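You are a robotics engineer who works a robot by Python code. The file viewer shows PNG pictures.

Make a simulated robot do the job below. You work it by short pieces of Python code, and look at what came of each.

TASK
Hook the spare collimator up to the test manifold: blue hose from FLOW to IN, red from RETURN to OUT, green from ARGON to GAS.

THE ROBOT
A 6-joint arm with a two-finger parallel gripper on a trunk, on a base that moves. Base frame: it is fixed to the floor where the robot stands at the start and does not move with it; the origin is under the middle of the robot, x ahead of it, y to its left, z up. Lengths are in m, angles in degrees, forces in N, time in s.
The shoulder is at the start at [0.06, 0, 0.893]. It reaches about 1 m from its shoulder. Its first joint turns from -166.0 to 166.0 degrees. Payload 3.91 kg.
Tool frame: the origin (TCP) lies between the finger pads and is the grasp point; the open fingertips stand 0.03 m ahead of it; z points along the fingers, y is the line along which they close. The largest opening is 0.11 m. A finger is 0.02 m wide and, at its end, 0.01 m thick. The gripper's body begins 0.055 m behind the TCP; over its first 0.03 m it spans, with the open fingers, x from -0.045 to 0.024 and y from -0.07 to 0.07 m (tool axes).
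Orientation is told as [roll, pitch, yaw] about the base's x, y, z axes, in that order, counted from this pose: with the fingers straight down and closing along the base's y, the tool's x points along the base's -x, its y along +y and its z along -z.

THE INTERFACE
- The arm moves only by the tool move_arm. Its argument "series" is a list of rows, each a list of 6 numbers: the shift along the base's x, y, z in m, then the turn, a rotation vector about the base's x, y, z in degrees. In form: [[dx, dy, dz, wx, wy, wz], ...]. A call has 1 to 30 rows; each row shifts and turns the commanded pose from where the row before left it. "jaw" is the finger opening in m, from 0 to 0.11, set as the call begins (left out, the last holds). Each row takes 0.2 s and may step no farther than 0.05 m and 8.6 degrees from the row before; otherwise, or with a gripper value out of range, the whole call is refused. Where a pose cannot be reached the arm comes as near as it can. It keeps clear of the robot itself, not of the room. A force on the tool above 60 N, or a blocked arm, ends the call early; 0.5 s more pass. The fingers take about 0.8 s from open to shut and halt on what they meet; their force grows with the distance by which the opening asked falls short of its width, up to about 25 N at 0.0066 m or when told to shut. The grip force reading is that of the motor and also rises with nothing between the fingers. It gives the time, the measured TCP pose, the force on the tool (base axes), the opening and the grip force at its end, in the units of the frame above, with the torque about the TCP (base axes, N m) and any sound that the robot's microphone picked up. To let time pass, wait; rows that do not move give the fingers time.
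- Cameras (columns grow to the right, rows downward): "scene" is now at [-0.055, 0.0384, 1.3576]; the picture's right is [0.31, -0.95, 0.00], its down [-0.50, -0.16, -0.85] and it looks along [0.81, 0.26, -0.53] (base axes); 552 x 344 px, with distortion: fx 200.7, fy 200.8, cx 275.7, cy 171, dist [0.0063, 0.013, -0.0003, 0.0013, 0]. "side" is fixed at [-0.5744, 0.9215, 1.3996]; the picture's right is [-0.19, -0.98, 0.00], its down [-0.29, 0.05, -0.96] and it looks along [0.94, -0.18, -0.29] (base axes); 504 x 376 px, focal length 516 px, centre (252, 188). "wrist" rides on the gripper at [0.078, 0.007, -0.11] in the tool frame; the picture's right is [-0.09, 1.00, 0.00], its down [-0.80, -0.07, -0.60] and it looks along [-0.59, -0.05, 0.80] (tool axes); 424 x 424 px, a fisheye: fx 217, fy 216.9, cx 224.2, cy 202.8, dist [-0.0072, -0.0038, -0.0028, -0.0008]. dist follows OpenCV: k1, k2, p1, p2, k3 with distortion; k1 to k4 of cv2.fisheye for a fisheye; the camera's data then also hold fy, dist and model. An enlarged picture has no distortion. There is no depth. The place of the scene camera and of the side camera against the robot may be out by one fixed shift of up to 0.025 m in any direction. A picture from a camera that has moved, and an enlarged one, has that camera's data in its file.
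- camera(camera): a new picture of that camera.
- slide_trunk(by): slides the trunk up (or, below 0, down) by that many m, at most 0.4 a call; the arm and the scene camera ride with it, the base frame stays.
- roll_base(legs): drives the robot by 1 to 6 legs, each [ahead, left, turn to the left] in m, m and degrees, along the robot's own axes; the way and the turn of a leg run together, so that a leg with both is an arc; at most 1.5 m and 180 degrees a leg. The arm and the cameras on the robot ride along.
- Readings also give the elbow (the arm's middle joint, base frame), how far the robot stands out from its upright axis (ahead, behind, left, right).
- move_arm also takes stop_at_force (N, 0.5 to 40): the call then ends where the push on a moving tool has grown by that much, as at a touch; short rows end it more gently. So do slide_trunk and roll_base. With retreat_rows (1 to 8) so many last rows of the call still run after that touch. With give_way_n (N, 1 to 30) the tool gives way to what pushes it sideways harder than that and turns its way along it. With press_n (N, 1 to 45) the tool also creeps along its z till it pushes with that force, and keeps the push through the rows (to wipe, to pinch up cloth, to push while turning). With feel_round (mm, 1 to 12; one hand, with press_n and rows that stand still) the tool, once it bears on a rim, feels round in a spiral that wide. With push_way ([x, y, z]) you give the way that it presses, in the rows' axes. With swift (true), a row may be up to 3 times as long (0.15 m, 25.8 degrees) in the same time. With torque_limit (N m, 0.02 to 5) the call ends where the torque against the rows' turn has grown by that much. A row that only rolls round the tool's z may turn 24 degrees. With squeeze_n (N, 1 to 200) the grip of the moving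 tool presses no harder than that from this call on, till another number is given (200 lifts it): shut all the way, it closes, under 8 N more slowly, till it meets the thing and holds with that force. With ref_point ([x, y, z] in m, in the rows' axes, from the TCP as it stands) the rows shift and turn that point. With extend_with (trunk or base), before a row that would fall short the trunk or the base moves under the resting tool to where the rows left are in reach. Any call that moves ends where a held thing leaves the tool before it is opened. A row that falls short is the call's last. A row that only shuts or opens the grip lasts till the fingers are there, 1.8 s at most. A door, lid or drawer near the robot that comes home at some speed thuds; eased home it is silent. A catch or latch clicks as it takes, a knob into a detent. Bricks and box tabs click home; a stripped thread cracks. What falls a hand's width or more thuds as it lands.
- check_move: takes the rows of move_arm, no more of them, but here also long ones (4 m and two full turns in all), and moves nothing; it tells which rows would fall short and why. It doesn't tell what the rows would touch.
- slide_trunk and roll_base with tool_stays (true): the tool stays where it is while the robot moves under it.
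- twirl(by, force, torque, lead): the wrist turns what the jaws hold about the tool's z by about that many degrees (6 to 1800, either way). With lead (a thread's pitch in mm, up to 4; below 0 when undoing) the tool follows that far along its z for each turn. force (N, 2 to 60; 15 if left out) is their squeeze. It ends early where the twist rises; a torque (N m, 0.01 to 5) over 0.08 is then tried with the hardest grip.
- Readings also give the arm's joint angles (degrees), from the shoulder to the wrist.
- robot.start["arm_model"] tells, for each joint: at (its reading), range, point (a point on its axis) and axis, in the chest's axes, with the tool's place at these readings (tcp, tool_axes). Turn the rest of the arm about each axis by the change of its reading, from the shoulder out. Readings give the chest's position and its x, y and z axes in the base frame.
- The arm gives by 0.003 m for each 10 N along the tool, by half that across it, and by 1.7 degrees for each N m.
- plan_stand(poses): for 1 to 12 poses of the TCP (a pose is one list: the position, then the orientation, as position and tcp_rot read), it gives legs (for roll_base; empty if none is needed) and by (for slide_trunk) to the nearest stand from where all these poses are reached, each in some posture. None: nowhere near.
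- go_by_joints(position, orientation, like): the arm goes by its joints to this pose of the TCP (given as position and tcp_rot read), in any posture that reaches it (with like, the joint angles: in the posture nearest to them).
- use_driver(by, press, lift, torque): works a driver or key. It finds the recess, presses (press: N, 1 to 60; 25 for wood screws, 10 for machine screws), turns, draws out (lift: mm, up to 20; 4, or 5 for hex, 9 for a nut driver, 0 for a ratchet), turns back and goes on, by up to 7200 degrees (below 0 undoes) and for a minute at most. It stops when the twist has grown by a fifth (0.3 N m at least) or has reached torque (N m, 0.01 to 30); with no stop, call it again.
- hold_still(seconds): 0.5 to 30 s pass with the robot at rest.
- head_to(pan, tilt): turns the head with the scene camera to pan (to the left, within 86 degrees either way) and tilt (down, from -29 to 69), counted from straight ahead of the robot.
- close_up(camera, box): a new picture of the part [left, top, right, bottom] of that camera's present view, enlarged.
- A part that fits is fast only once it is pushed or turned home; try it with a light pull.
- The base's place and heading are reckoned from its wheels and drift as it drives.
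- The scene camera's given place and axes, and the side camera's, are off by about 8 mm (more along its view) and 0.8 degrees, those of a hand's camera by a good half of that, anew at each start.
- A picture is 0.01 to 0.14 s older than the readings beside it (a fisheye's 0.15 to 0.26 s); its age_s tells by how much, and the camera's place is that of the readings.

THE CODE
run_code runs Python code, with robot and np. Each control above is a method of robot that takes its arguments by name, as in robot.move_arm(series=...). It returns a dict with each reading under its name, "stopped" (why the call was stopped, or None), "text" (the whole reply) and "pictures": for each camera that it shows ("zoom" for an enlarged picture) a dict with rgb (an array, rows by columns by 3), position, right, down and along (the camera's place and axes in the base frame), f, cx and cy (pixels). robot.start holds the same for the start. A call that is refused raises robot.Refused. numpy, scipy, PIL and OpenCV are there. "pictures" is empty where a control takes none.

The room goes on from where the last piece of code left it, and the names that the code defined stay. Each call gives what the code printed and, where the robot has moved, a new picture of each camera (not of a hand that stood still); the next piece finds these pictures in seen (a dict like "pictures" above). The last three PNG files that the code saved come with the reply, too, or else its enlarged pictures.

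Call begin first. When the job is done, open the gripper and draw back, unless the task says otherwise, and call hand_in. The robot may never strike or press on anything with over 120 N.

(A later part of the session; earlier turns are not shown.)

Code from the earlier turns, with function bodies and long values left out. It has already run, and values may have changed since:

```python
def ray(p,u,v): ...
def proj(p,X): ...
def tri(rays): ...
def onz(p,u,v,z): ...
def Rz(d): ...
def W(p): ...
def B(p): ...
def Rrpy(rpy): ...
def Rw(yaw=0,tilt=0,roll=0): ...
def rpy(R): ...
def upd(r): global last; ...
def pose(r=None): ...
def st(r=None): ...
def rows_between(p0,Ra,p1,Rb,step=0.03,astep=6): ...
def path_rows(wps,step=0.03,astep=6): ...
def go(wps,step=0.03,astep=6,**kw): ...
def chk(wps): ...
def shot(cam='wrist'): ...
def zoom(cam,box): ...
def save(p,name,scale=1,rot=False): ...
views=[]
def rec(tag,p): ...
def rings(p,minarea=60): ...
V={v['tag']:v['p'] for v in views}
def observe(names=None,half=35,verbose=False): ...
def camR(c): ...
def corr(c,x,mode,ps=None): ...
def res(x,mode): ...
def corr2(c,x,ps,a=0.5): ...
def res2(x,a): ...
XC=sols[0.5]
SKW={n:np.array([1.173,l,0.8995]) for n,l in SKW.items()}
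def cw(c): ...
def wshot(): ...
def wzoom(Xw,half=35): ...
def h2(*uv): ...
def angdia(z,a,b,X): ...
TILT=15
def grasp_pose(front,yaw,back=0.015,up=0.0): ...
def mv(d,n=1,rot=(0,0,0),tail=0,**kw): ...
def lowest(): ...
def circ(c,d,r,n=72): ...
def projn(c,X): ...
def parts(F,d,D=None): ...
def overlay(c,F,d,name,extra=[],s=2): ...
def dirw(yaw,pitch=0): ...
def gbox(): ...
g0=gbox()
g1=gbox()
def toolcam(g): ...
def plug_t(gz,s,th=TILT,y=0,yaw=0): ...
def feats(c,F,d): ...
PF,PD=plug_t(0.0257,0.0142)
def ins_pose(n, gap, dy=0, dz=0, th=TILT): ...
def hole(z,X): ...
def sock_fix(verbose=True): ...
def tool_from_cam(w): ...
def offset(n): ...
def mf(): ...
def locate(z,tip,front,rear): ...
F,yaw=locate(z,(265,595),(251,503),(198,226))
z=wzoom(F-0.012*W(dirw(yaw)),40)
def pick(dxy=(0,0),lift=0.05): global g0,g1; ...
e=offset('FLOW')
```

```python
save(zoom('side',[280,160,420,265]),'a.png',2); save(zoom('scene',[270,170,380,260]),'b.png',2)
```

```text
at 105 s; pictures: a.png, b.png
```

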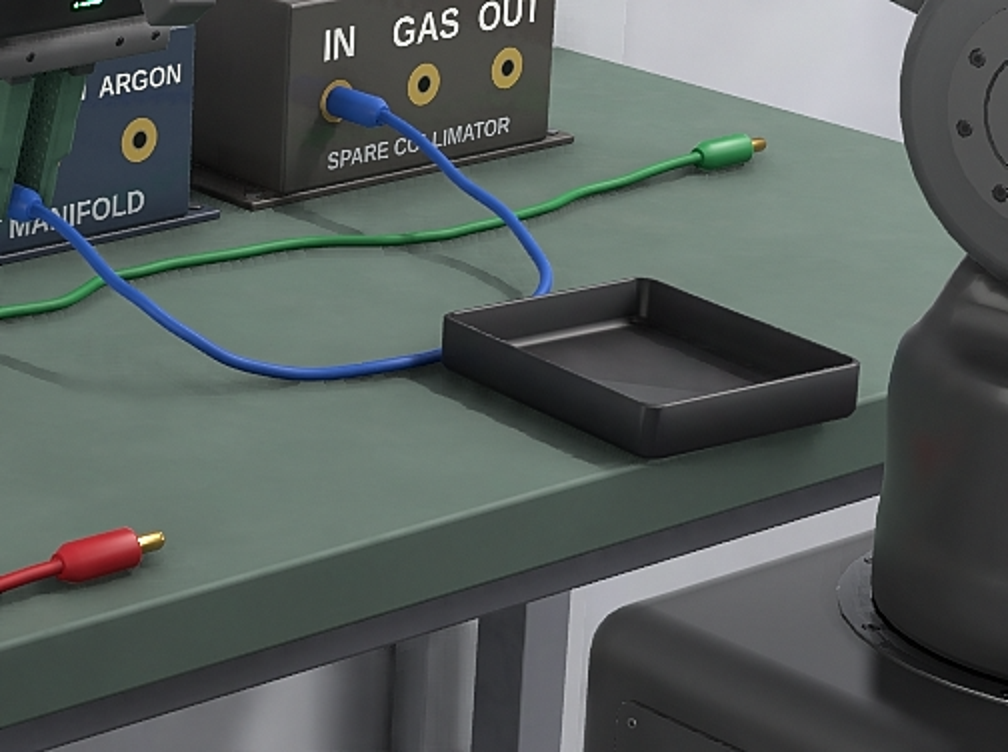

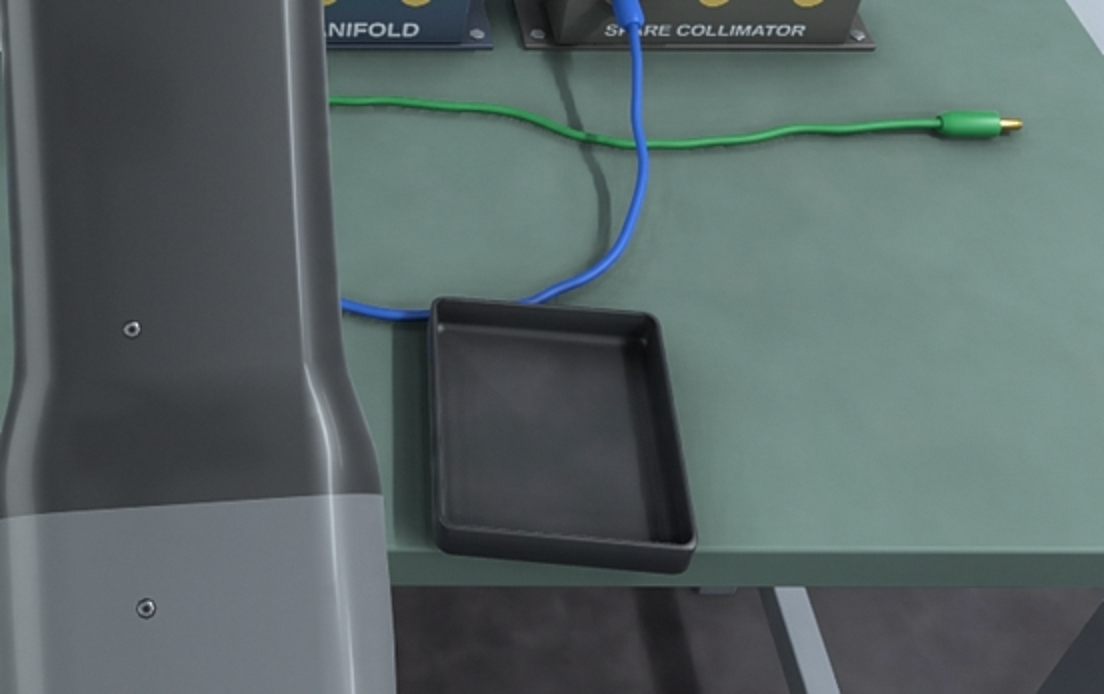

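```python
TGT=np.array([0,0.00005,-0.00095])
def align(n,gap=0.008):
    global e
    for i in range(4):
        e=offset(n); d=e-TGT-[gap,0,0]
        if np.abs(d[1:]).max()<0.0003 and abs(d[0])<0.002: break
        mv(d,2,tail=2)
    return e
def push(n):
    global e
    r=mv([e[0]+0.008,0,0],8,stop_at_force=8); r=mv([0,0,0],3); print(mf()); e=offset(n)
    if e[0]>-0.005: print('NOT IN'); return False
    r=mv([e[0]+0.0151+0.0045,0,0],12,stop_at_force=14); r=mv([0,0,0],3); print(mf()); e=offset(n); return True
align('FLOW'); save(gbox(),'a.png',2); ok=push('FLOW'); save(gbox(),'b.png',2)
```

```text
[('FLOW', np.float64(8.7)), ('RETURN', np.float64(9.0)), ('ARGON', np.float64(9.6))] res 0.1 x [-0.0001 -0.0005 -0.0009] [ 0.0448 -0.0362 -0.0041]
FLOW socket - tip (mm) [19.15  1.7  -2.41] yaw,pitch [0.1 0.3]
t 106.1 W [1.1279 0.0796 0.924 ] rpy [  0.1 -15.1   0.2] F [-1.   0.3  0.5] T [0.01 0.01 0.01] w 0.0146 ff 25.5 J [-5.0, 52.8, 0.0, 77.3, -2.1, 34.6, 6.1] stop None
[('RETURN', np.float64(9.0)), ('ARGON', np.float64(9.7))] res 0.2 x [ 0.0004 -0.0003 -0.0016] [-0.0403 -0.0436 -0.0284]
FLOW socket - tip (mm) [ 8.31 -0.47 -1.29] yaw,pitch [0.2 0.1]
t 107.0 W [1.1272 0.0771 0.9242] rpy [  0.  -15.3   0.2] F [-0.4 -0.   0.3] T [-0.02  0.04 -0.02] w 0.0146 ff 24.5 J [-4.8, 52.8, 0.0, 77.3, -2.0, 34.6, 6.0] stop None
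[('FLOW', np.float64(8.8)), ('RETURN', np.float64(9.0)), ('ARGON', np.float64(9.8))] res 0.3 x [-0.0006 -0.0007 -0.0009] [-0.0439 -0.0436  0.0498]
FLOW socket - tip (mm) [ 8.28  0.61 -0.47] yaw,pitch [0.1 0.3]
t 107.9 W [1.1289 0.0793 0.9242] rpy [  0.  -15.1   0.2] F [ 0.6  0.6 -0.8] T [0.02 0.   0.04] w 0.0146 ff 25.5 J [-5.0, 52.8, 0.0, 77.1, -2.1, 34.7, 6.1] stop None
[('RETURN', np.float64(9.0)), ('ARGON', np.float64(9.7))] res 0.1 x [ 0.0003 -0.     -0.0008] [-0.0131 -0.0185 -0.0281]
FLOW socket - tip (mm) [ 7.31 -0.53 -0.8 ] yaw,pitch [0.2 0.2]
t 108.8 W [1.1273 0.0786 0.9247] rpy [  0.  -15.3   0.2] F [-0.8  0.2 -0.8] T [ 0.02 -0.01 -0.03] w 0.0146 ff 25.0 J [-4.9, 52.7, 0.0, 77.3, -2.0, 34.6, 6.0] stop None
t 110.8 W [1.1431 0.0791 0.9248] rpy [ -0.1 -14.9   0.1] F [-3.3 -0.6  0.9] T [-0.01  0.07 -0.03] w 0.0145 ff 25.2 J [-4.8, 54.2, 0.0, 74.0, -1.9, 36.8, 5.8] stop None
t 111.4 W [1.1431 0.0791 0.9248] rpy [ -0.1 -14.9   0.1] F [-2.8 -0.4  0.5] T [-0.02  0.08  0.03] w 0.0145 ff 25.1 J [-4.8, 54.2, 0.0, 74.0, -1.9, 36.7, 5.8] stop None
[-3.   0.1  0.8]
[('RETURN', np.float64(9.0)), ('ARGON', np.float64(9.8))] res 0.1 x [ 0.0005  0.0001 -0.0008] [-0.0183 -0.0113 -0.0388]
FLOW socket - tip (mm) [-6.7   0.09 -0.83] yaw,pitch [0.1 0. ]
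t 114.0 W [1.1512 0.0792 0.924 ] rpy [ -0.1 -14.8   0. ] F [-13.1  -0.2   3.6] T [ 0.02  0.15 -0.02] w 0.0145 ff 25.5 J [-4.7, 55.2, 0.0, 71.6, -1.7, 38.5, 5.6] stop None heard=snap
t 114.7 W [1.1512 0.0792 0.924 ] rpy [ -0.1 -14.7   0. ] F [-12.6   0.6   3.5] T [-0.01  0.19  0.02] w 0.0145 ff 25.1 J [-4.7, 55.2, 0.0, 71.6, -1.7, 38.6, 5.6] stop None
[-12.4   0.3   3.1]
[('RETURN', np.float64(9.1)), ('ARGON', np.float64(9.8))] res 0.1 x [-0.0005 -0.0006 -0.0011] [ 0.005  -0.0422 -0.0041]
FLOW socket - tip (mm) [-15.25   0.02  -0.75] yaw,pitch [ 0.1 -0.3]
at 115 s; pictures: scene, wrist, side, a.png, b.png
```

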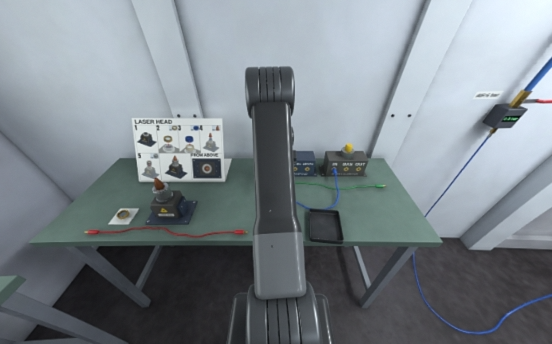

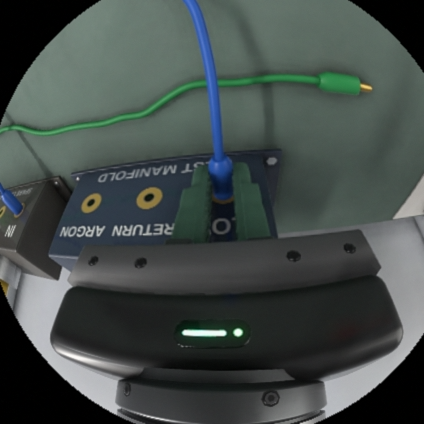

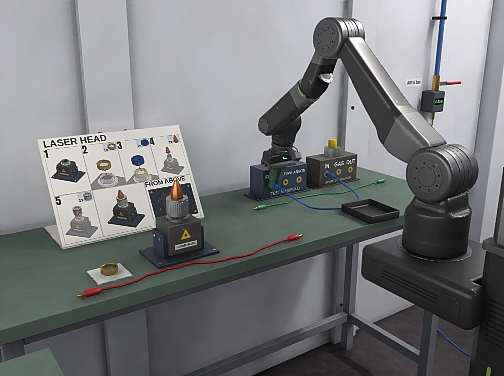

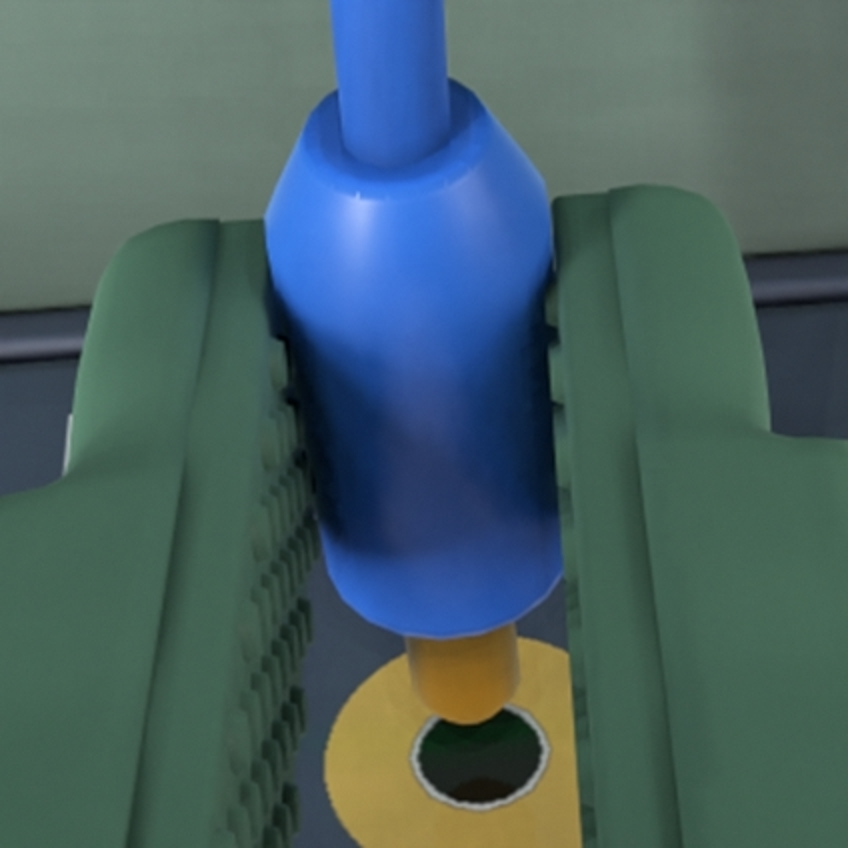

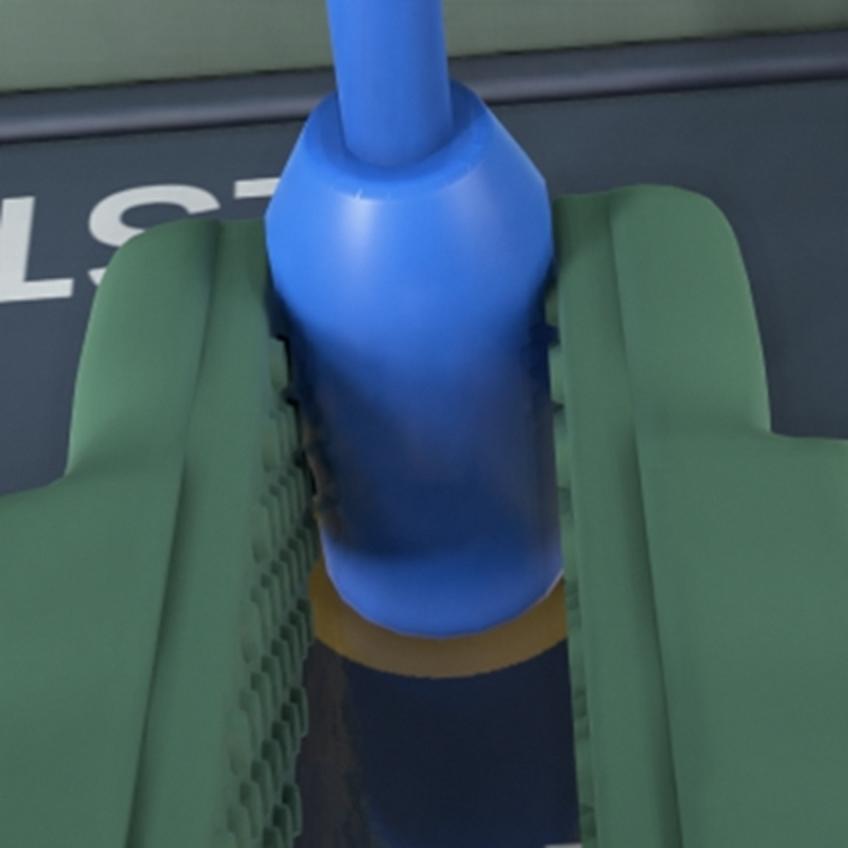

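```python
def test_release(n,jaw=0.032):
    mv([-0.0045,0,0.0003],2,tail=3); print(mf())
    for i in range(3):
        if mf()[0]>2.2: break
        mv([-min(0.002,max(0.0006,(3.2-mf()[0])*0.0004)),0,0],1,tail=3); print(mf())
    offset(n)
    mv([(mf()[0]+1)*0.0004+0.0003,0,0],1,tail=3); print(mf()); offset(n)
    mv([0,0,0],1,tail=2,jaw=jaw)
    mv([-0.012,0,0.045],3)
    save(wzoom(SKW[n]-[0.012,0,0],40),'a.png',2)
test_release('FLOW')
go([([1.08,0.06,1.04],Rw(0,TILT)),([0.90,-0.08,1.02],Rw(0,0))])
mv([0,0,0],2); wT=wshot(); save(wT,'b.png',2); save(V['w0'],'c.png',2)
```

```text
t 115.8 W [1.1511 0.0792 0.9239] rpy [  0. -15.   0.] F [-3.2 -0.4 -0.7] T [0.01 0.16 0.02] w 0.0145 ff 25.2 J [-4.7, 55.0, 0.0, 72.1, -1.8, 38.0, 5.7] stop None
[-3.9 -0.2 -0.3]
t 116.7 W [1.1509 0.0792 0.9237] rpy [ -0.1 -15.3   0.1] F [ 2.2 -0.2 -1.5] T [-0.04  0.02  0.  ] w 0.0145 ff 25.4 J [-4.8, 54.8, 0.0, 72.6, -1.9, 37.3, 5.8] stop None
[ 2.5 -0.3 -1.3]
[('RETURN', np.float64(9.0)), ('ARGON', np.float64(9.8))] res 0.1 x [-0.0001 -0.     -0.0007] [ 0.0088 -0.022  -0.0256]
FLOW socket - tip (mm) [-15.09  -0.03  -0.95] yaw,pitch [0.1 0.3]
t 118.0 W [1.1509 0.0793 0.9237] rpy [  0.  -15.2   0.1] F [ 0.2 -0.2 -0.1] T [-0.01  0.05 -0.04] w 0.0145 ff 24.9 J [-4.7, 54.8, 0.0, 72.5, -1.9, 37.4, 5.7] stop None
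[ 0.8 -0.1 -0.8]
[('RETURN', np.float64(9.0)), ('ARGON', np.float64(9.8))] res 0.1 x [-0.     -0.     -0.0008] [-0.0214 -0.0233 -0.0089]
FLOW socket - tip (mm) [-14.99  -0.07  -1.04] yaw,pitch [0.2 0.2]
t 119.2 W [1.1509 0.0794 0.9239] rpy [  0.  -15.2   0.1] F [-0.5 -0.6  0.1] T [0.   0.03 0.03] w 0.0316 ff 0.1 J [-4.8, 54.8, 0.0, 72.4, -1.9, 37.5, 5.7] stop None
t 120.3 W [1.1394 0.0793 0.9705] rpy [  0.  -15.2   0.1] F [0.2 0.4 0.4] T [-0.01 -0.01  0.02] w 0.0316 ff 0.0 J [-4.9, 49.5, 0.0, 74.1, -1.8, 41.1, 5.7] stop None
t 123.3 W [ 0.9006 -0.0792  1.0197] rpy [ 0.1 -0.1 -0.2] F [-1.  -0.6  0.1] T [-0.01 -0.01  0.  ] w 0.0316 ff 0.0 J [15.6, 29.9, 0.0, 98.6, 0.2, 51.5, -15.8] stop None
t 123.8 W [ 0.9009 -0.0792  1.0196] rpy [ 0.   0.  -0.2] F [-0.7 -0.   0.4] T [-0.04  0.01  0.01] w 0.0316 ff 0.1 J [15.6, 29.9, 0.0, 98.6, 0.1, 51.5, -15.7] stop None
at 124 s; pictures: scene, wrist, side, a.png, b.png, c.png
```

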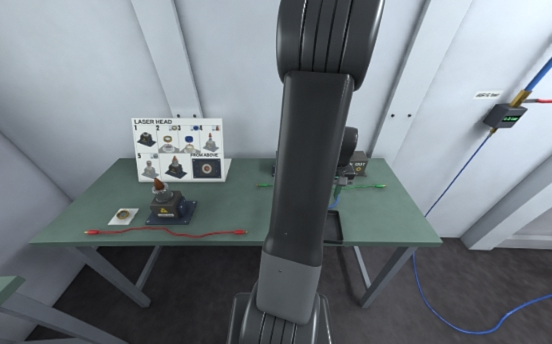

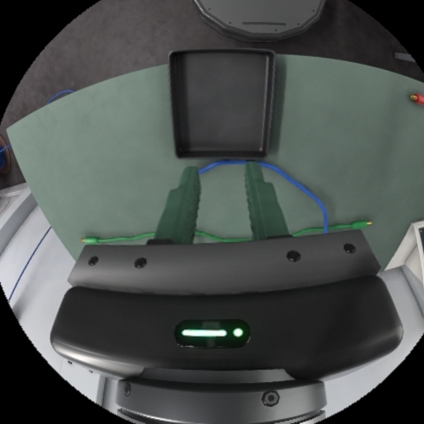

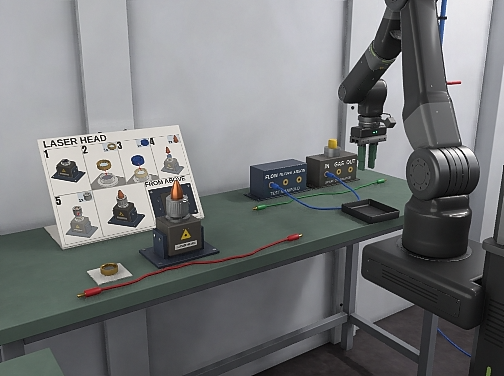

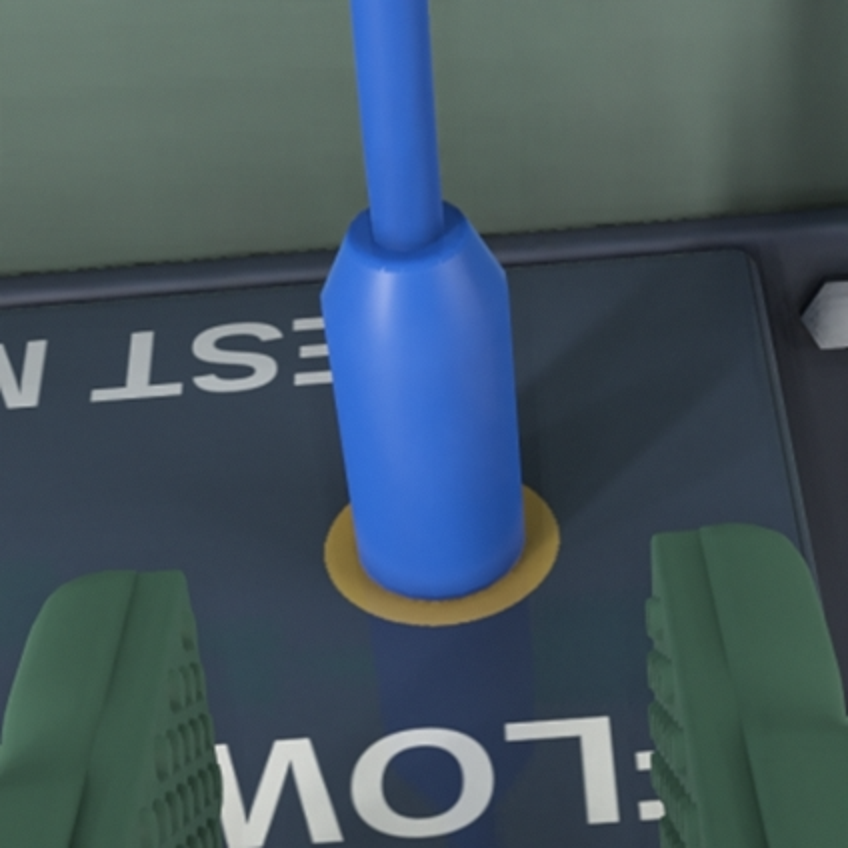

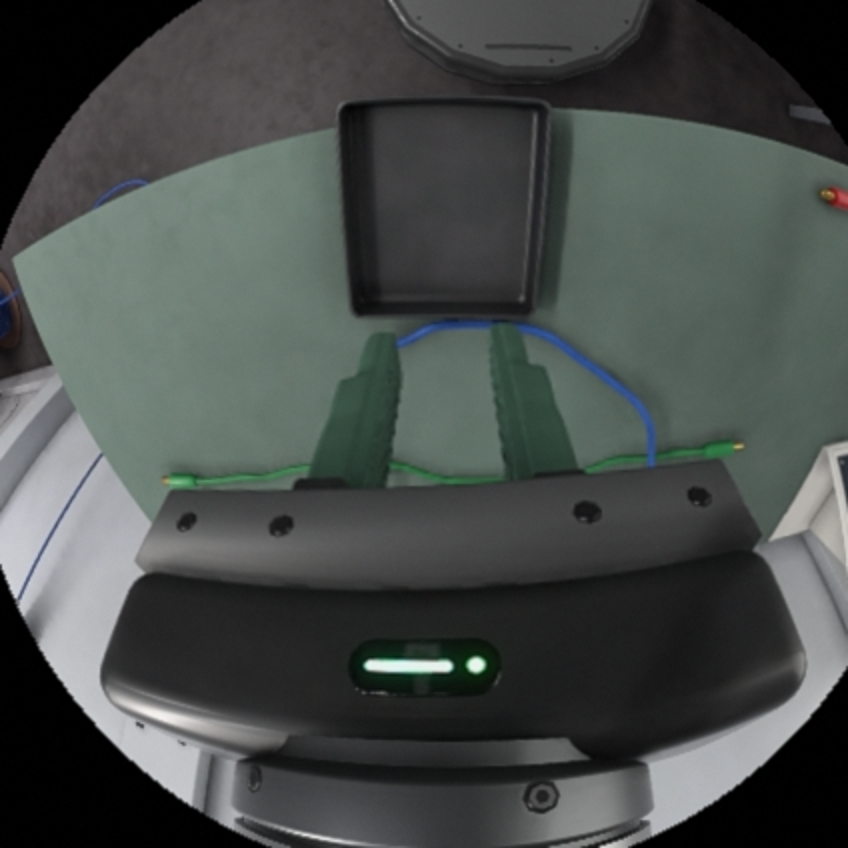

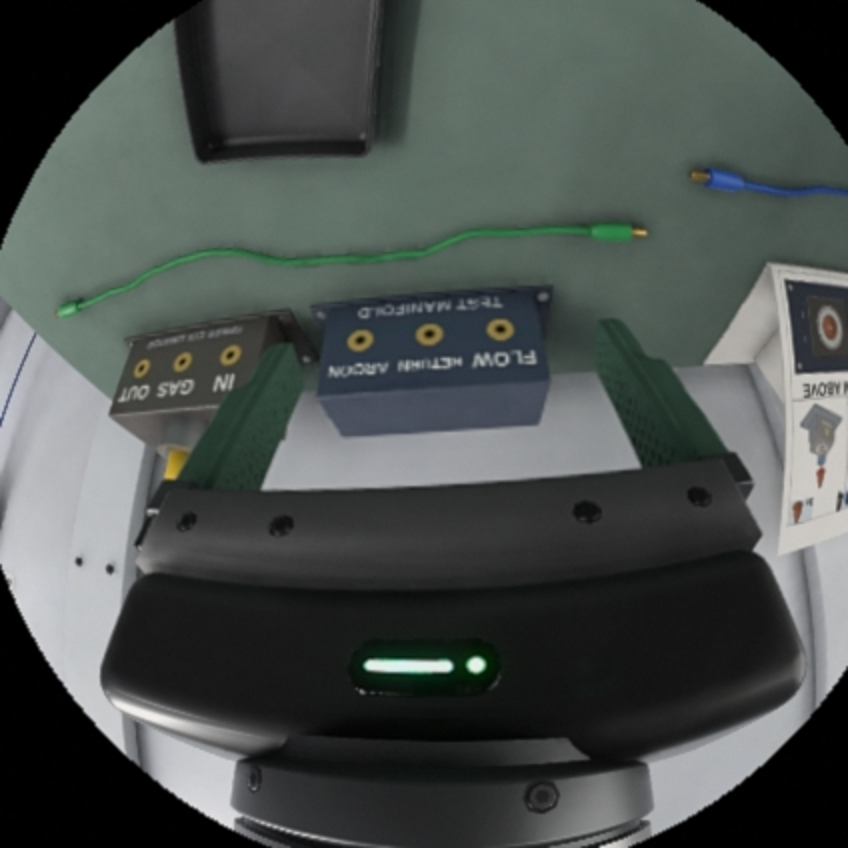

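```python
ZR=0.875
now=[W(onz(wT,*h2(*q),ZR)) for q in [(352,317),(536,315),(552,102),(336,102)]]
print('now',np.array(now), np.mean(now,0))
v0=[v for v in views if v['tag']=='w0'][0]; c0=corr2(v0['p'],XC,v0['pose'])
orig=[W(onz(c0,*h2(*q),ZR)) for q in [(196,163),(371,156)]]; print('orig far corners',np.array(orig))
print('edge',[W(onz(wT,*h2(*q),0.85)) for q in [(14,260),(335,127),(570,108),(848,163)]])
print('blue',[W(onz(wT,*h2(*q),0.853)) for q in [(400,345),(470,324),(540,332),(600,375)]])
print('green',[W(onz(wT,*h2(*q),0.858)) for q in [(163,481),(745,447)]], 'red',W(onz(wT,*h2(822,194),0.858)))
import os; print(sorted(os.listdir('.'))[:16])
```

```text
now [[ 0.934  -0.1423  0.875 ]
 [ 0.9431 -0.0249  0.875 ]
 [ 0.8101 -0.0132  0.875 ]
 [ 0.7995 -0.13    0.875 ]] [ 0.8717 -0.0776  0.875 ]
orig far corners [[ 0.9872 -0.1173  0.875 ]
 [ 1.0126 -0.0009  0.875 ]]
edge [array([ 0.8178, -0.4876,  0.85  ]), array([ 0.8133, -0.1385,  0.85  ]), array([0.8123, 0.0038, 0.85  ]), array([0.8093, 0.2611, 0.85  ])]
blue [array([ 0.9695, -0.118 ,  0.853 ]), array([ 0.9574, -0.0672,  0.853 ]), array([ 0.9672, -0.0177,  0.853 ]), array([1.0075, 0.0317, 0.853 ])]
green [array([ 1.0962, -0.4039,  0.858 ]), array([1.1021, 0.2081, 0.858 ])] red [0.8441 0.2189 0.858 ]
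['.link', '.mark', '.new', '.shown', 'a.png', 'b.png', 'c.png', 'f_c.png', 'f_oL.png', 'f_oR.png', 'now.json', 'pics', 'printed.txt']
at 124 s; pictures: none, as the robot has not moved
```

```python
TRAY0=(np.array([0.934,-0.0447]),-12.3)
go([([0.867,-0.1345,0.93],Rw(-5,0))],jaw=0.03); mv([0,0,0],2)
z=wzoom([0.867,-0.1345,0.875],70); save(z,'a.png',2)
for q in now: print(((proj(z,B(q))+0.5)*2).round())
```

```text
t 125.3 W [ 0.8655 -0.1352  0.9311] rpy [-0.3  0.2 -4.6] F [ 0.8 -0.1  0.6] T [ 0.02 -0.01 -0.01] w 0.0295 ff 0.0 J [24.0, 40.2, 0.0, 102.5, -0.6, 37.4, -19.1] stop None
t 125.8 W [ 0.8654 -0.1351  0.9312] rpy [-0.3  0.3 -4.6] F [ 0.2 -0.1 -0.2] T [-0.03  0.    0.02] w 0.0295 ff 0.0 J [24.0, 40.2, 0.0, 102.5, -0.7, 37.4, -19.1] stop None
[444. 797.]
[1086.  756.]
[1396. -142.]
[370. -54.]
at 126 s; pictures: scene, wrist, side, a.png
```

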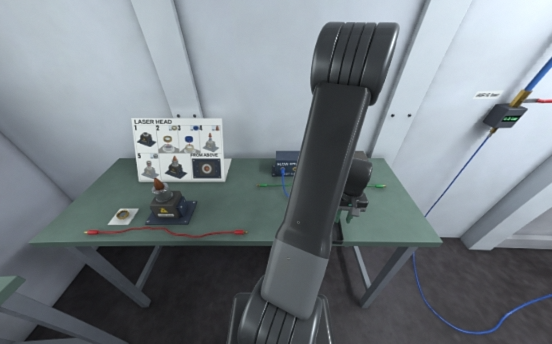

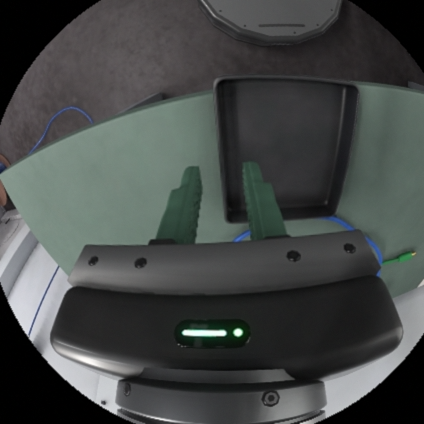

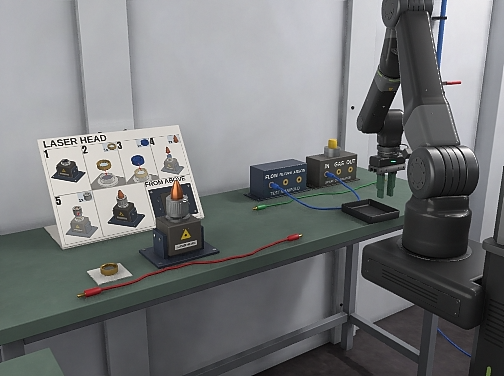

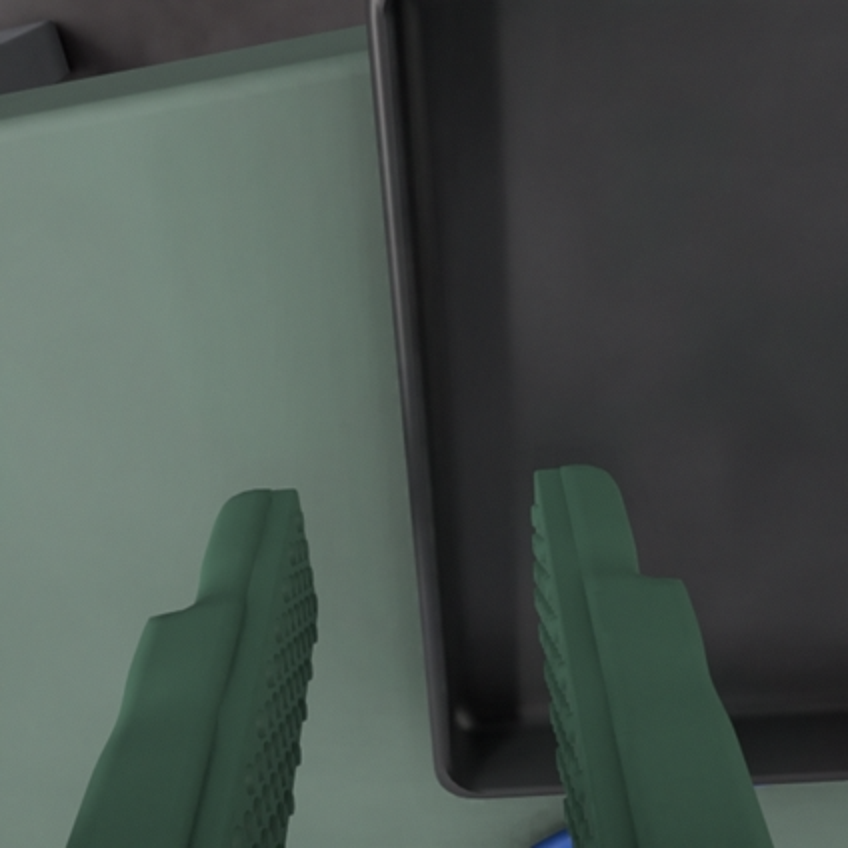

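```python
a_,b_=[W(onz(z,*h2(*q),ZR)) for q in [(382,40),(443,750)]]; print(a_,b_,np.degrees(np.arctan2(*(b_-a_)[[1,0]])))
lw=np.interp(0.867,[a_[0],b_[0]],[a_[1],b_[1]])
go([([0.867,lw,0.905],Rw(-5,0))]); mv([0,0,0.8895-pose()[0][2]],4,stop_at_force=4)
mv([0,0,0],1,tail=2,jaw=0.0); pT=pose()
mv([0,0,0.04],4,tail=3); print(mf())
save(zoom('side',[280,140,420,245]),'a.png',2)
```

```text
[ 0.8094 -0.1304  0.875 ] [ 0.9228 -0.1407  0.875 ] -5.181916810874576
t 126.5 W [ 0.8687 -0.1365  0.9048] rpy [ 0.3 -0.1 -5. ] F [0.1 0.6 0.3] T [-0.04 -0.01 -0.03] w 0.0295 ff 0.1 J [24.4, 43.8, 0.0, 102.4, 0.5, 33.8, -19.9] stop None
t 127.6 W [ 0.8682 -0.1365  0.8881] rpy [ 0.3  0.  -5.2] F [ 0.1 -0.1  0. ] T [0.04 0.   0.01] w 0.0295 ff 0.0 J [24.4, 45.9, 0.0, 102.4, 0.5, 31.7, -19.9] stop None
t 128.8 W [ 0.8681 -0.1361  0.8884] rpy [ 0.2  0.1 -5.2] F [-0.2  0.5  0.7] T [-0.04 -0.02 -0.04] w 0.0022 ff 25.0 J [24.3, 45.8, 0.0, 102.4, 0.4, 31.8, -19.7] stop None
t 130.3 W [ 0.8689 -0.1355  0.9293] rpy [ 0.2  0.  -5.1] F [-0.8  0.4 -0.6] T [-0.07 -0.01  0.02] w 0.0022 ff 25.1 J [24.4, 40.5, 0.0, 102.0, 0.3, 37.4, -19.7] stop None
[-0.1 -0.  -0.7]
at 130 s; pictures: scene, wrist, side, a.png
```

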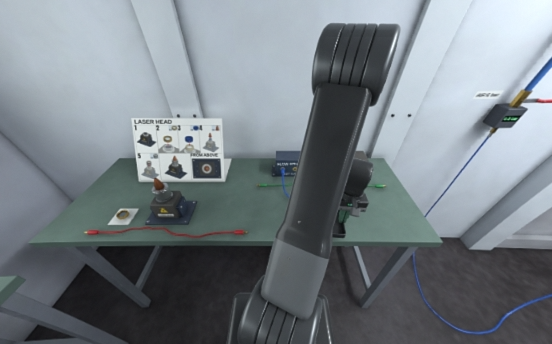

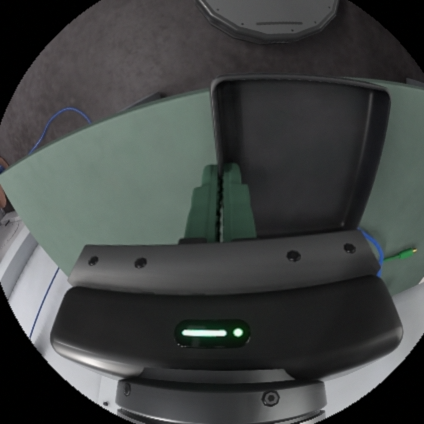

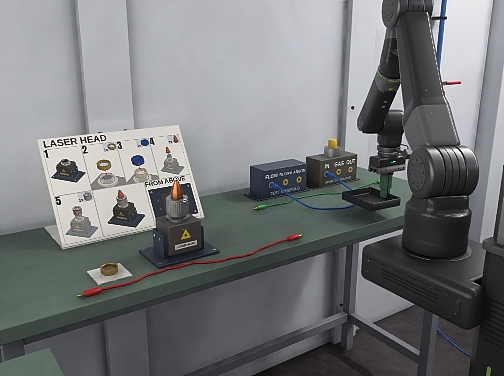

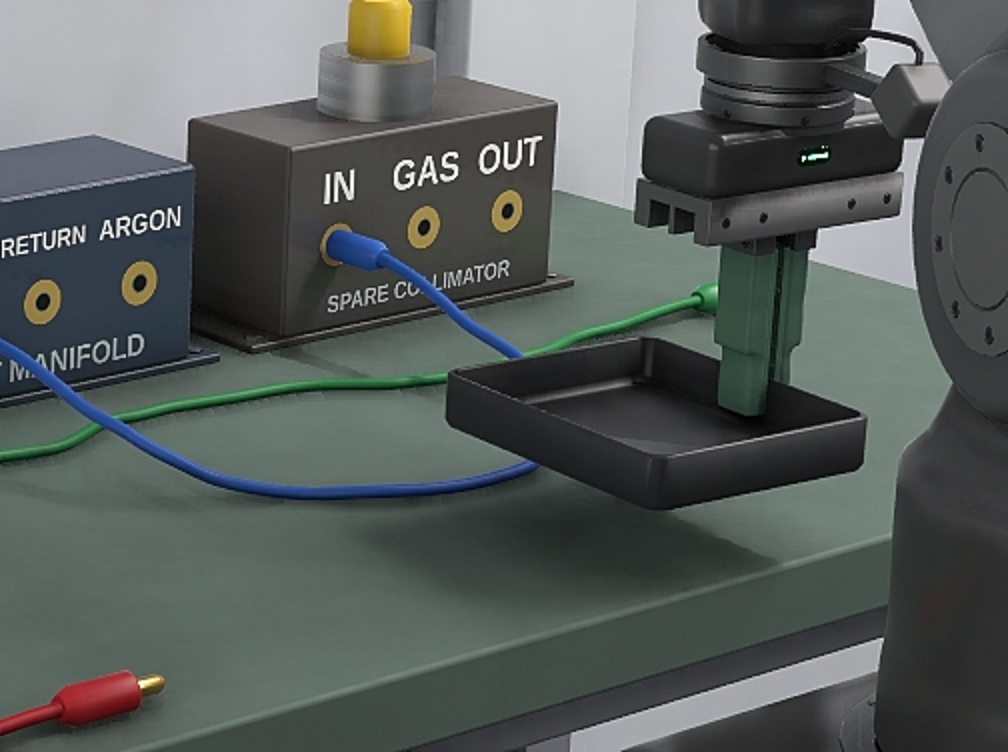

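```python
wps=[([0.90,-0.10,0.97],Rw(-5,0)),([0.95,0.20,0.97],Rw(0,0)),([1.23,0.205,0.97],Rw(0,0)),([1.23,0.205,0.92],Rw(0,0))]
chk(wps); go(wps,step=0.025)
save(zoom('side',[170,110,330,230]),'a.png',2)
```

```text
every row is in reach
t 136.8 W [1.2291 0.2045 0.9187] rpy [ 0.  -0.4 -0.1] F [-0.2 -0.4 -1.4] T [-0.05  0.02 -0.02] w 0.0022 ff 25.2 J [-13.9, 70.7, 0.0, 36.7, -0.1, 72.0, 13.8] stop None
at 137 s; pictures: scene, wrist, side, a.png
```

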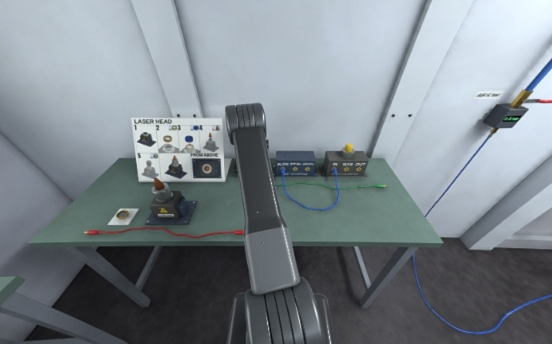

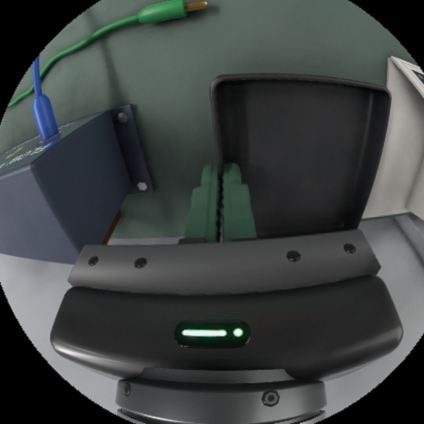

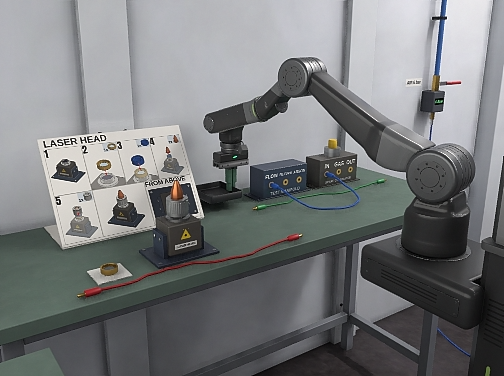

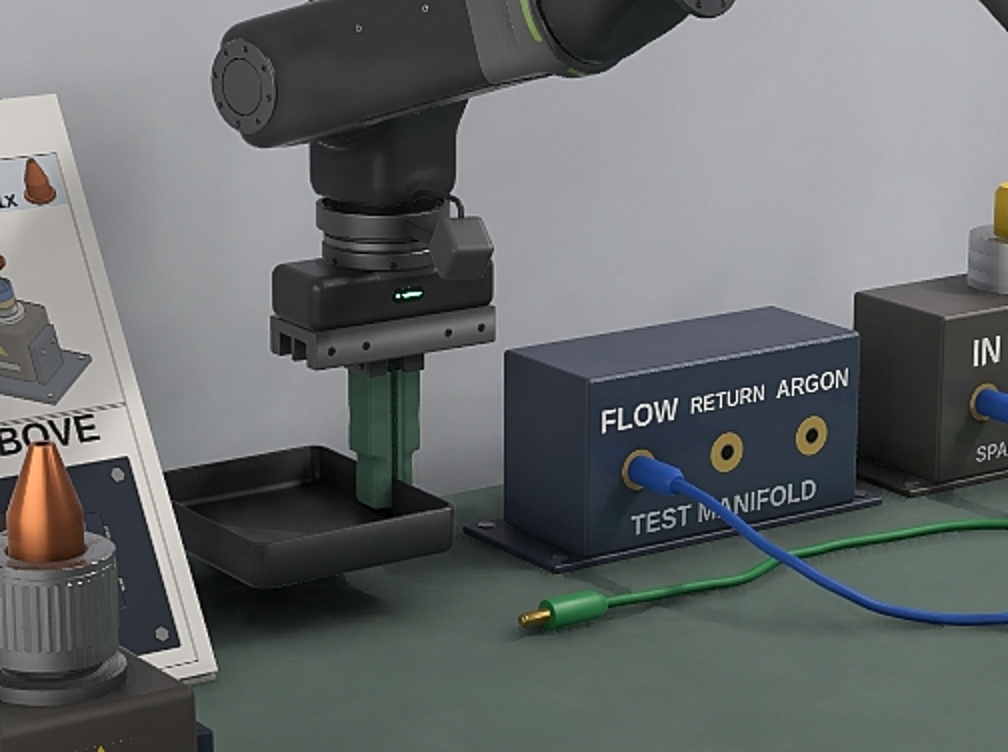

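```python
w=wshot(); back=[W(onz(w,*q,0.85)) for q in [(160,237),(385,216)]]; print(back)
if min(b[0] for b in back)>1.30:
    mv([0,0,-0.022],3); mv([0,0,-0.014],7,stop_at_force=2.5); mv([0,0,0],3); print(mf()); pTpark=pose()
    mv([0,0,0],1,tail=2,jaw=0.025); mv([0,0,0.09],4)
    save(zoom('side',[170,110,330,230]),'a.png',2)
```

```text
[array([1.3274, 0.1213, 0.85  ]), array([1.3241, 0.414 , 0.85  ])]
t 137.7 W [1.2286 0.2048 0.8978] rpy [ 0.  -0.4 -0.1] F [-0.1  0.2 -0.4] T [-0.03 -0.01 -0.03] w 0.0022 ff 24.8 J [-13.8, 72.3, 0.0, 37.0, -0.1, 70.2, 13.8] stop None
t 139.4 W [1.2284 0.2038 0.8881] rpy [ 0.  -0.2 -0.1] F [ 0.6 -0.6 -0.7] T [-0.06  0.06 -0.02] w 0.0022 ff 24.7 J [-13.8, 73.1, 0.0, 36.6, 0.0, 70.0, 13.7] stop stopped in row 6: the force on the tool changed by as much as was asked; the commanded pose now lies on the row's line, as far along as the tool got
t 140.1 W [1.2283 0.2039 0.8881] rpy [ 0.  -0.2 -0.1] F [-0.2 -0.1 -0.6] T [-0.03  0.02  0.01] w 0.0022 ff 25.3 J [-13.8, 73.1, 0.0, 36.7, 0.0, 69.9, 13.7] stop None
[ 0.1 -0.3  0. ]
t 141.3 W [1.2283 0.2039 0.8882] rpy [ 0.  -0.1 -0.1] F [ 0.2 -0.4 -0.1] T [ 0.01  0.02 -0.01] w 0.0256 ff 0.0 J [-13.8, 73.1, 0.0, 36.6, 0.0, 70.1, 13.7] stop None
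t 142.6 W [1.2279 0.205  0.9793] rpy [ 0.  -0.1 -0.1] F [-0.1  0.1 -0.4] T [ 0.01 -0.01 -0.03] w 0.0256 ff 0.0 J [-13.8, 66.8, 0.0, 34.6, 0.0, 78.3, 13.7] stop None
at 143 s; pictures: scene, wrist, side, a.png
```

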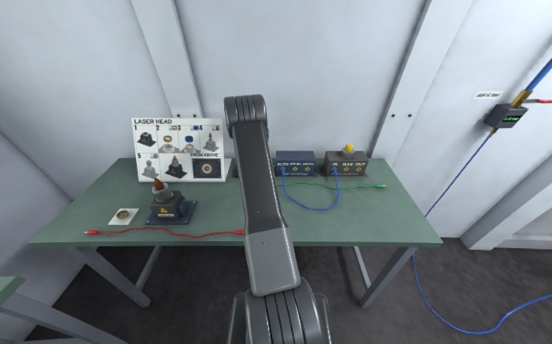

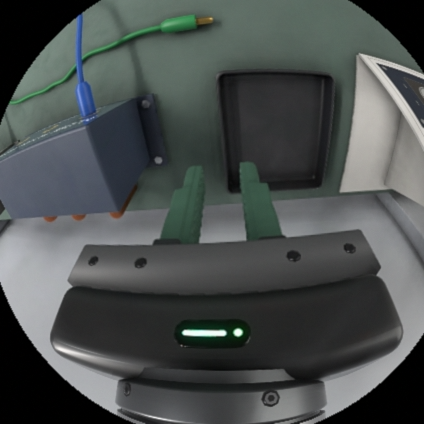

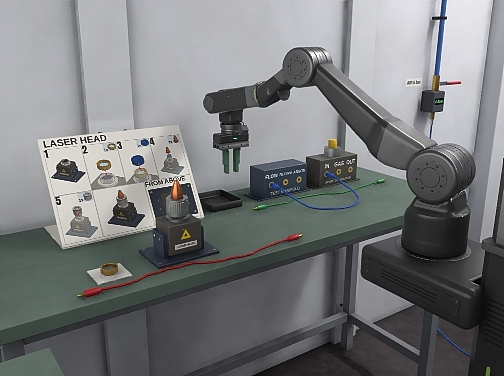

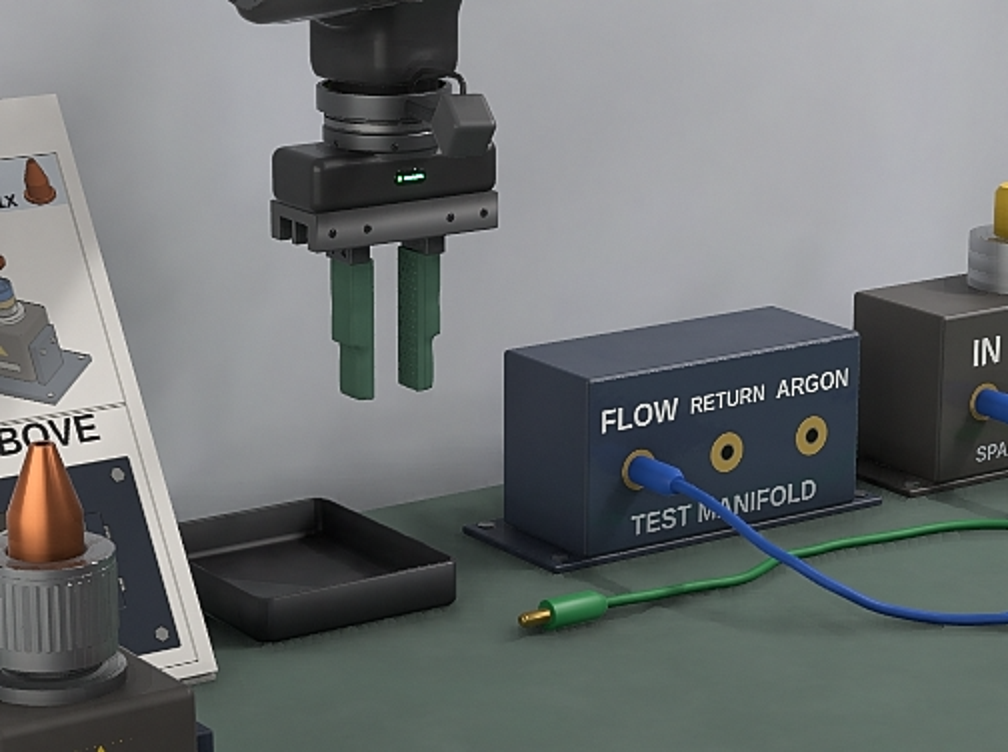

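```python
wps=[([1.05,0.22,1.02],Rw(-30,TILT)),([0.86,0.26,1.0],Rw(-90,TILT)),([0.85,0.26,0.95],Rw(-90,TILT))]
chk(wps); go(wps,jaw=0.035); mv([0,0,0],2)
z=wzoom([0.844,0.245,0.858],45); save(z,'a.png',2)
save(zoom('scene',[75,170,215,250]),'b.png',2)
```

```text
every row is in reach
t 147.7 W [0.8518 0.2607 0.9495] rpy [ -0.1 -15.1 -90.1] F [-0.6 -0.1 -0.1] T [ 0.01  0.03 -0.01] w 0.0353 ff 0.0 J [-41.4, 37.2, 0.0, 108.6, -15.9, 45.4, 143.5] stop None
t 148.2 W [0.8518 0.2607 0.9495] rpy [  0.  -15.1 -90.1] F [ 0.6 -0.1 -0.1] T [ 0.01 -0.    0.01] w 0.0353 ff 0.1 J [-41.5, 37.2, 0.0, 108.6, -15.9, 45.4, 143.5] stop None
at 148 s; pictures: scene, wrist, side, a.png, b.png
```

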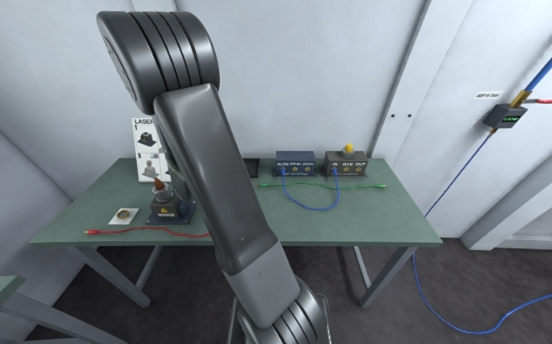

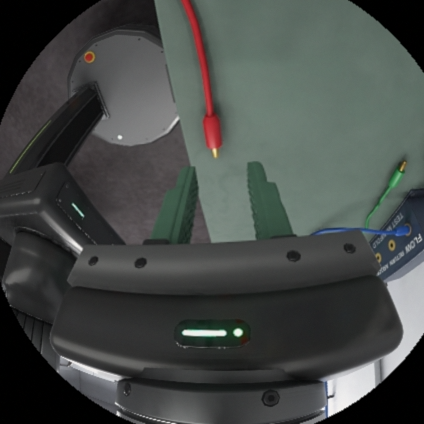

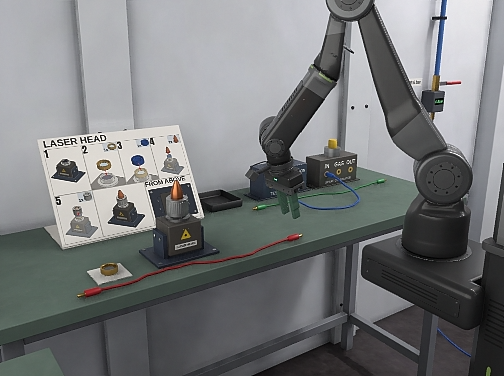

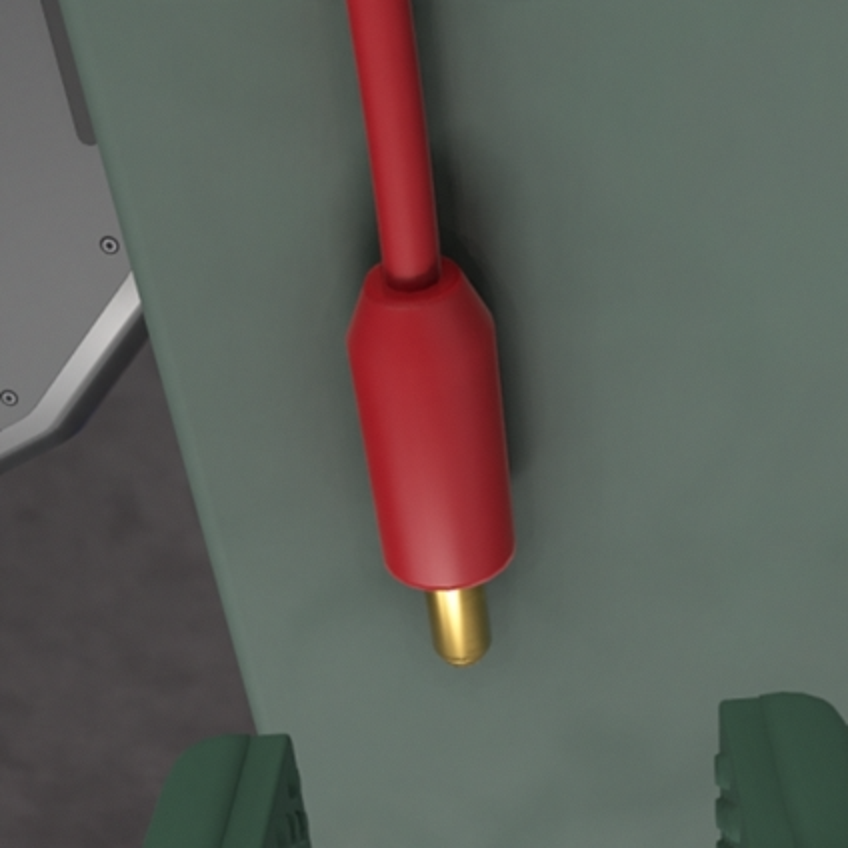

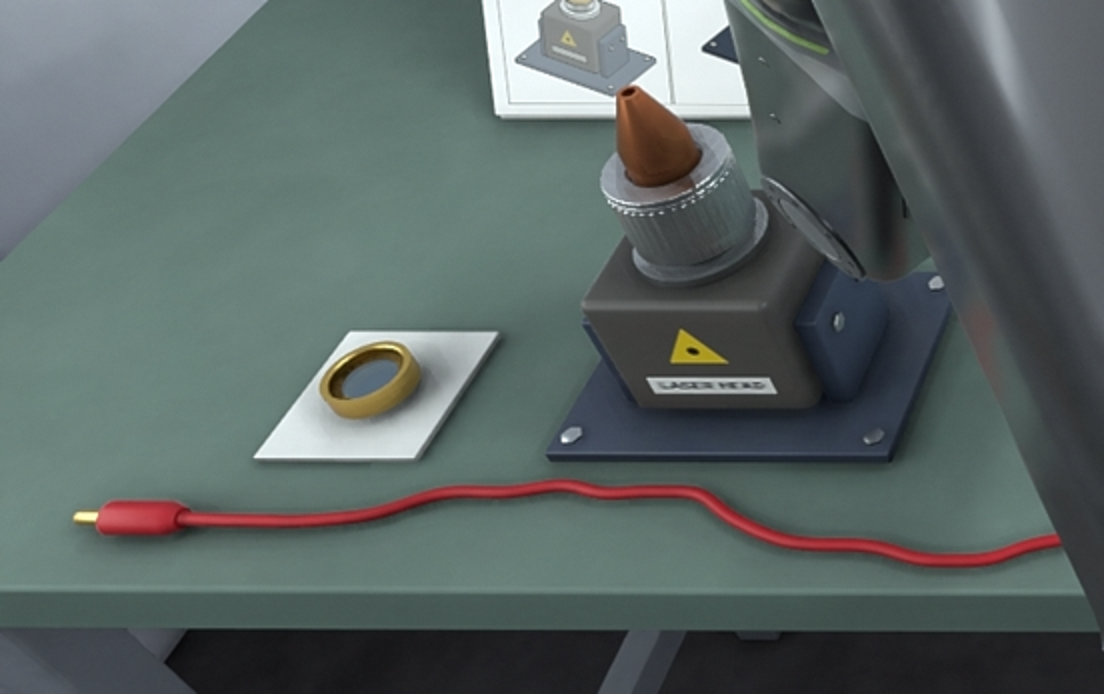

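```python
F,yaw=locate(z,(461,637),(450,552),(411,275))
go([grasp_pose(F,yaw,up=0.02)],step=0.02); mv([0,0,0],2)
z=wzoom(F-0.012*W(dirw(yaw)),40); overlay(z,B(F),dirw(yaw),'a.png')
```

```text
front [0.8434 0.2339 0.858 ] yaw -90.0 len 0.0471
t 149.2 W [0.8426 0.2537 0.9037] rpy [ -0.1 -15.2 -90.1] F [-0.2 -1.2 -0.3] T [-0.04 -0.02  0.02] w 0.0353 ff 0.1 J [-41.5, 43.2, 0.0, 111.5, -19.0, 37.0, 147.6] stop None
t 149.6 W [0.8425 0.2535 0.9042] rpy [ -0.1 -15.1 -90.1] F [-0.  -0.1  0.6] T [ 0.02 -0.04  0.04] w 0.0353 ff 0.1 J [-41.5, 43.1, 0.0, 111.5, -18.9, 36.9, 147.6] stop None
at 150 s; pictures: scene, wrist, side, a.png
```

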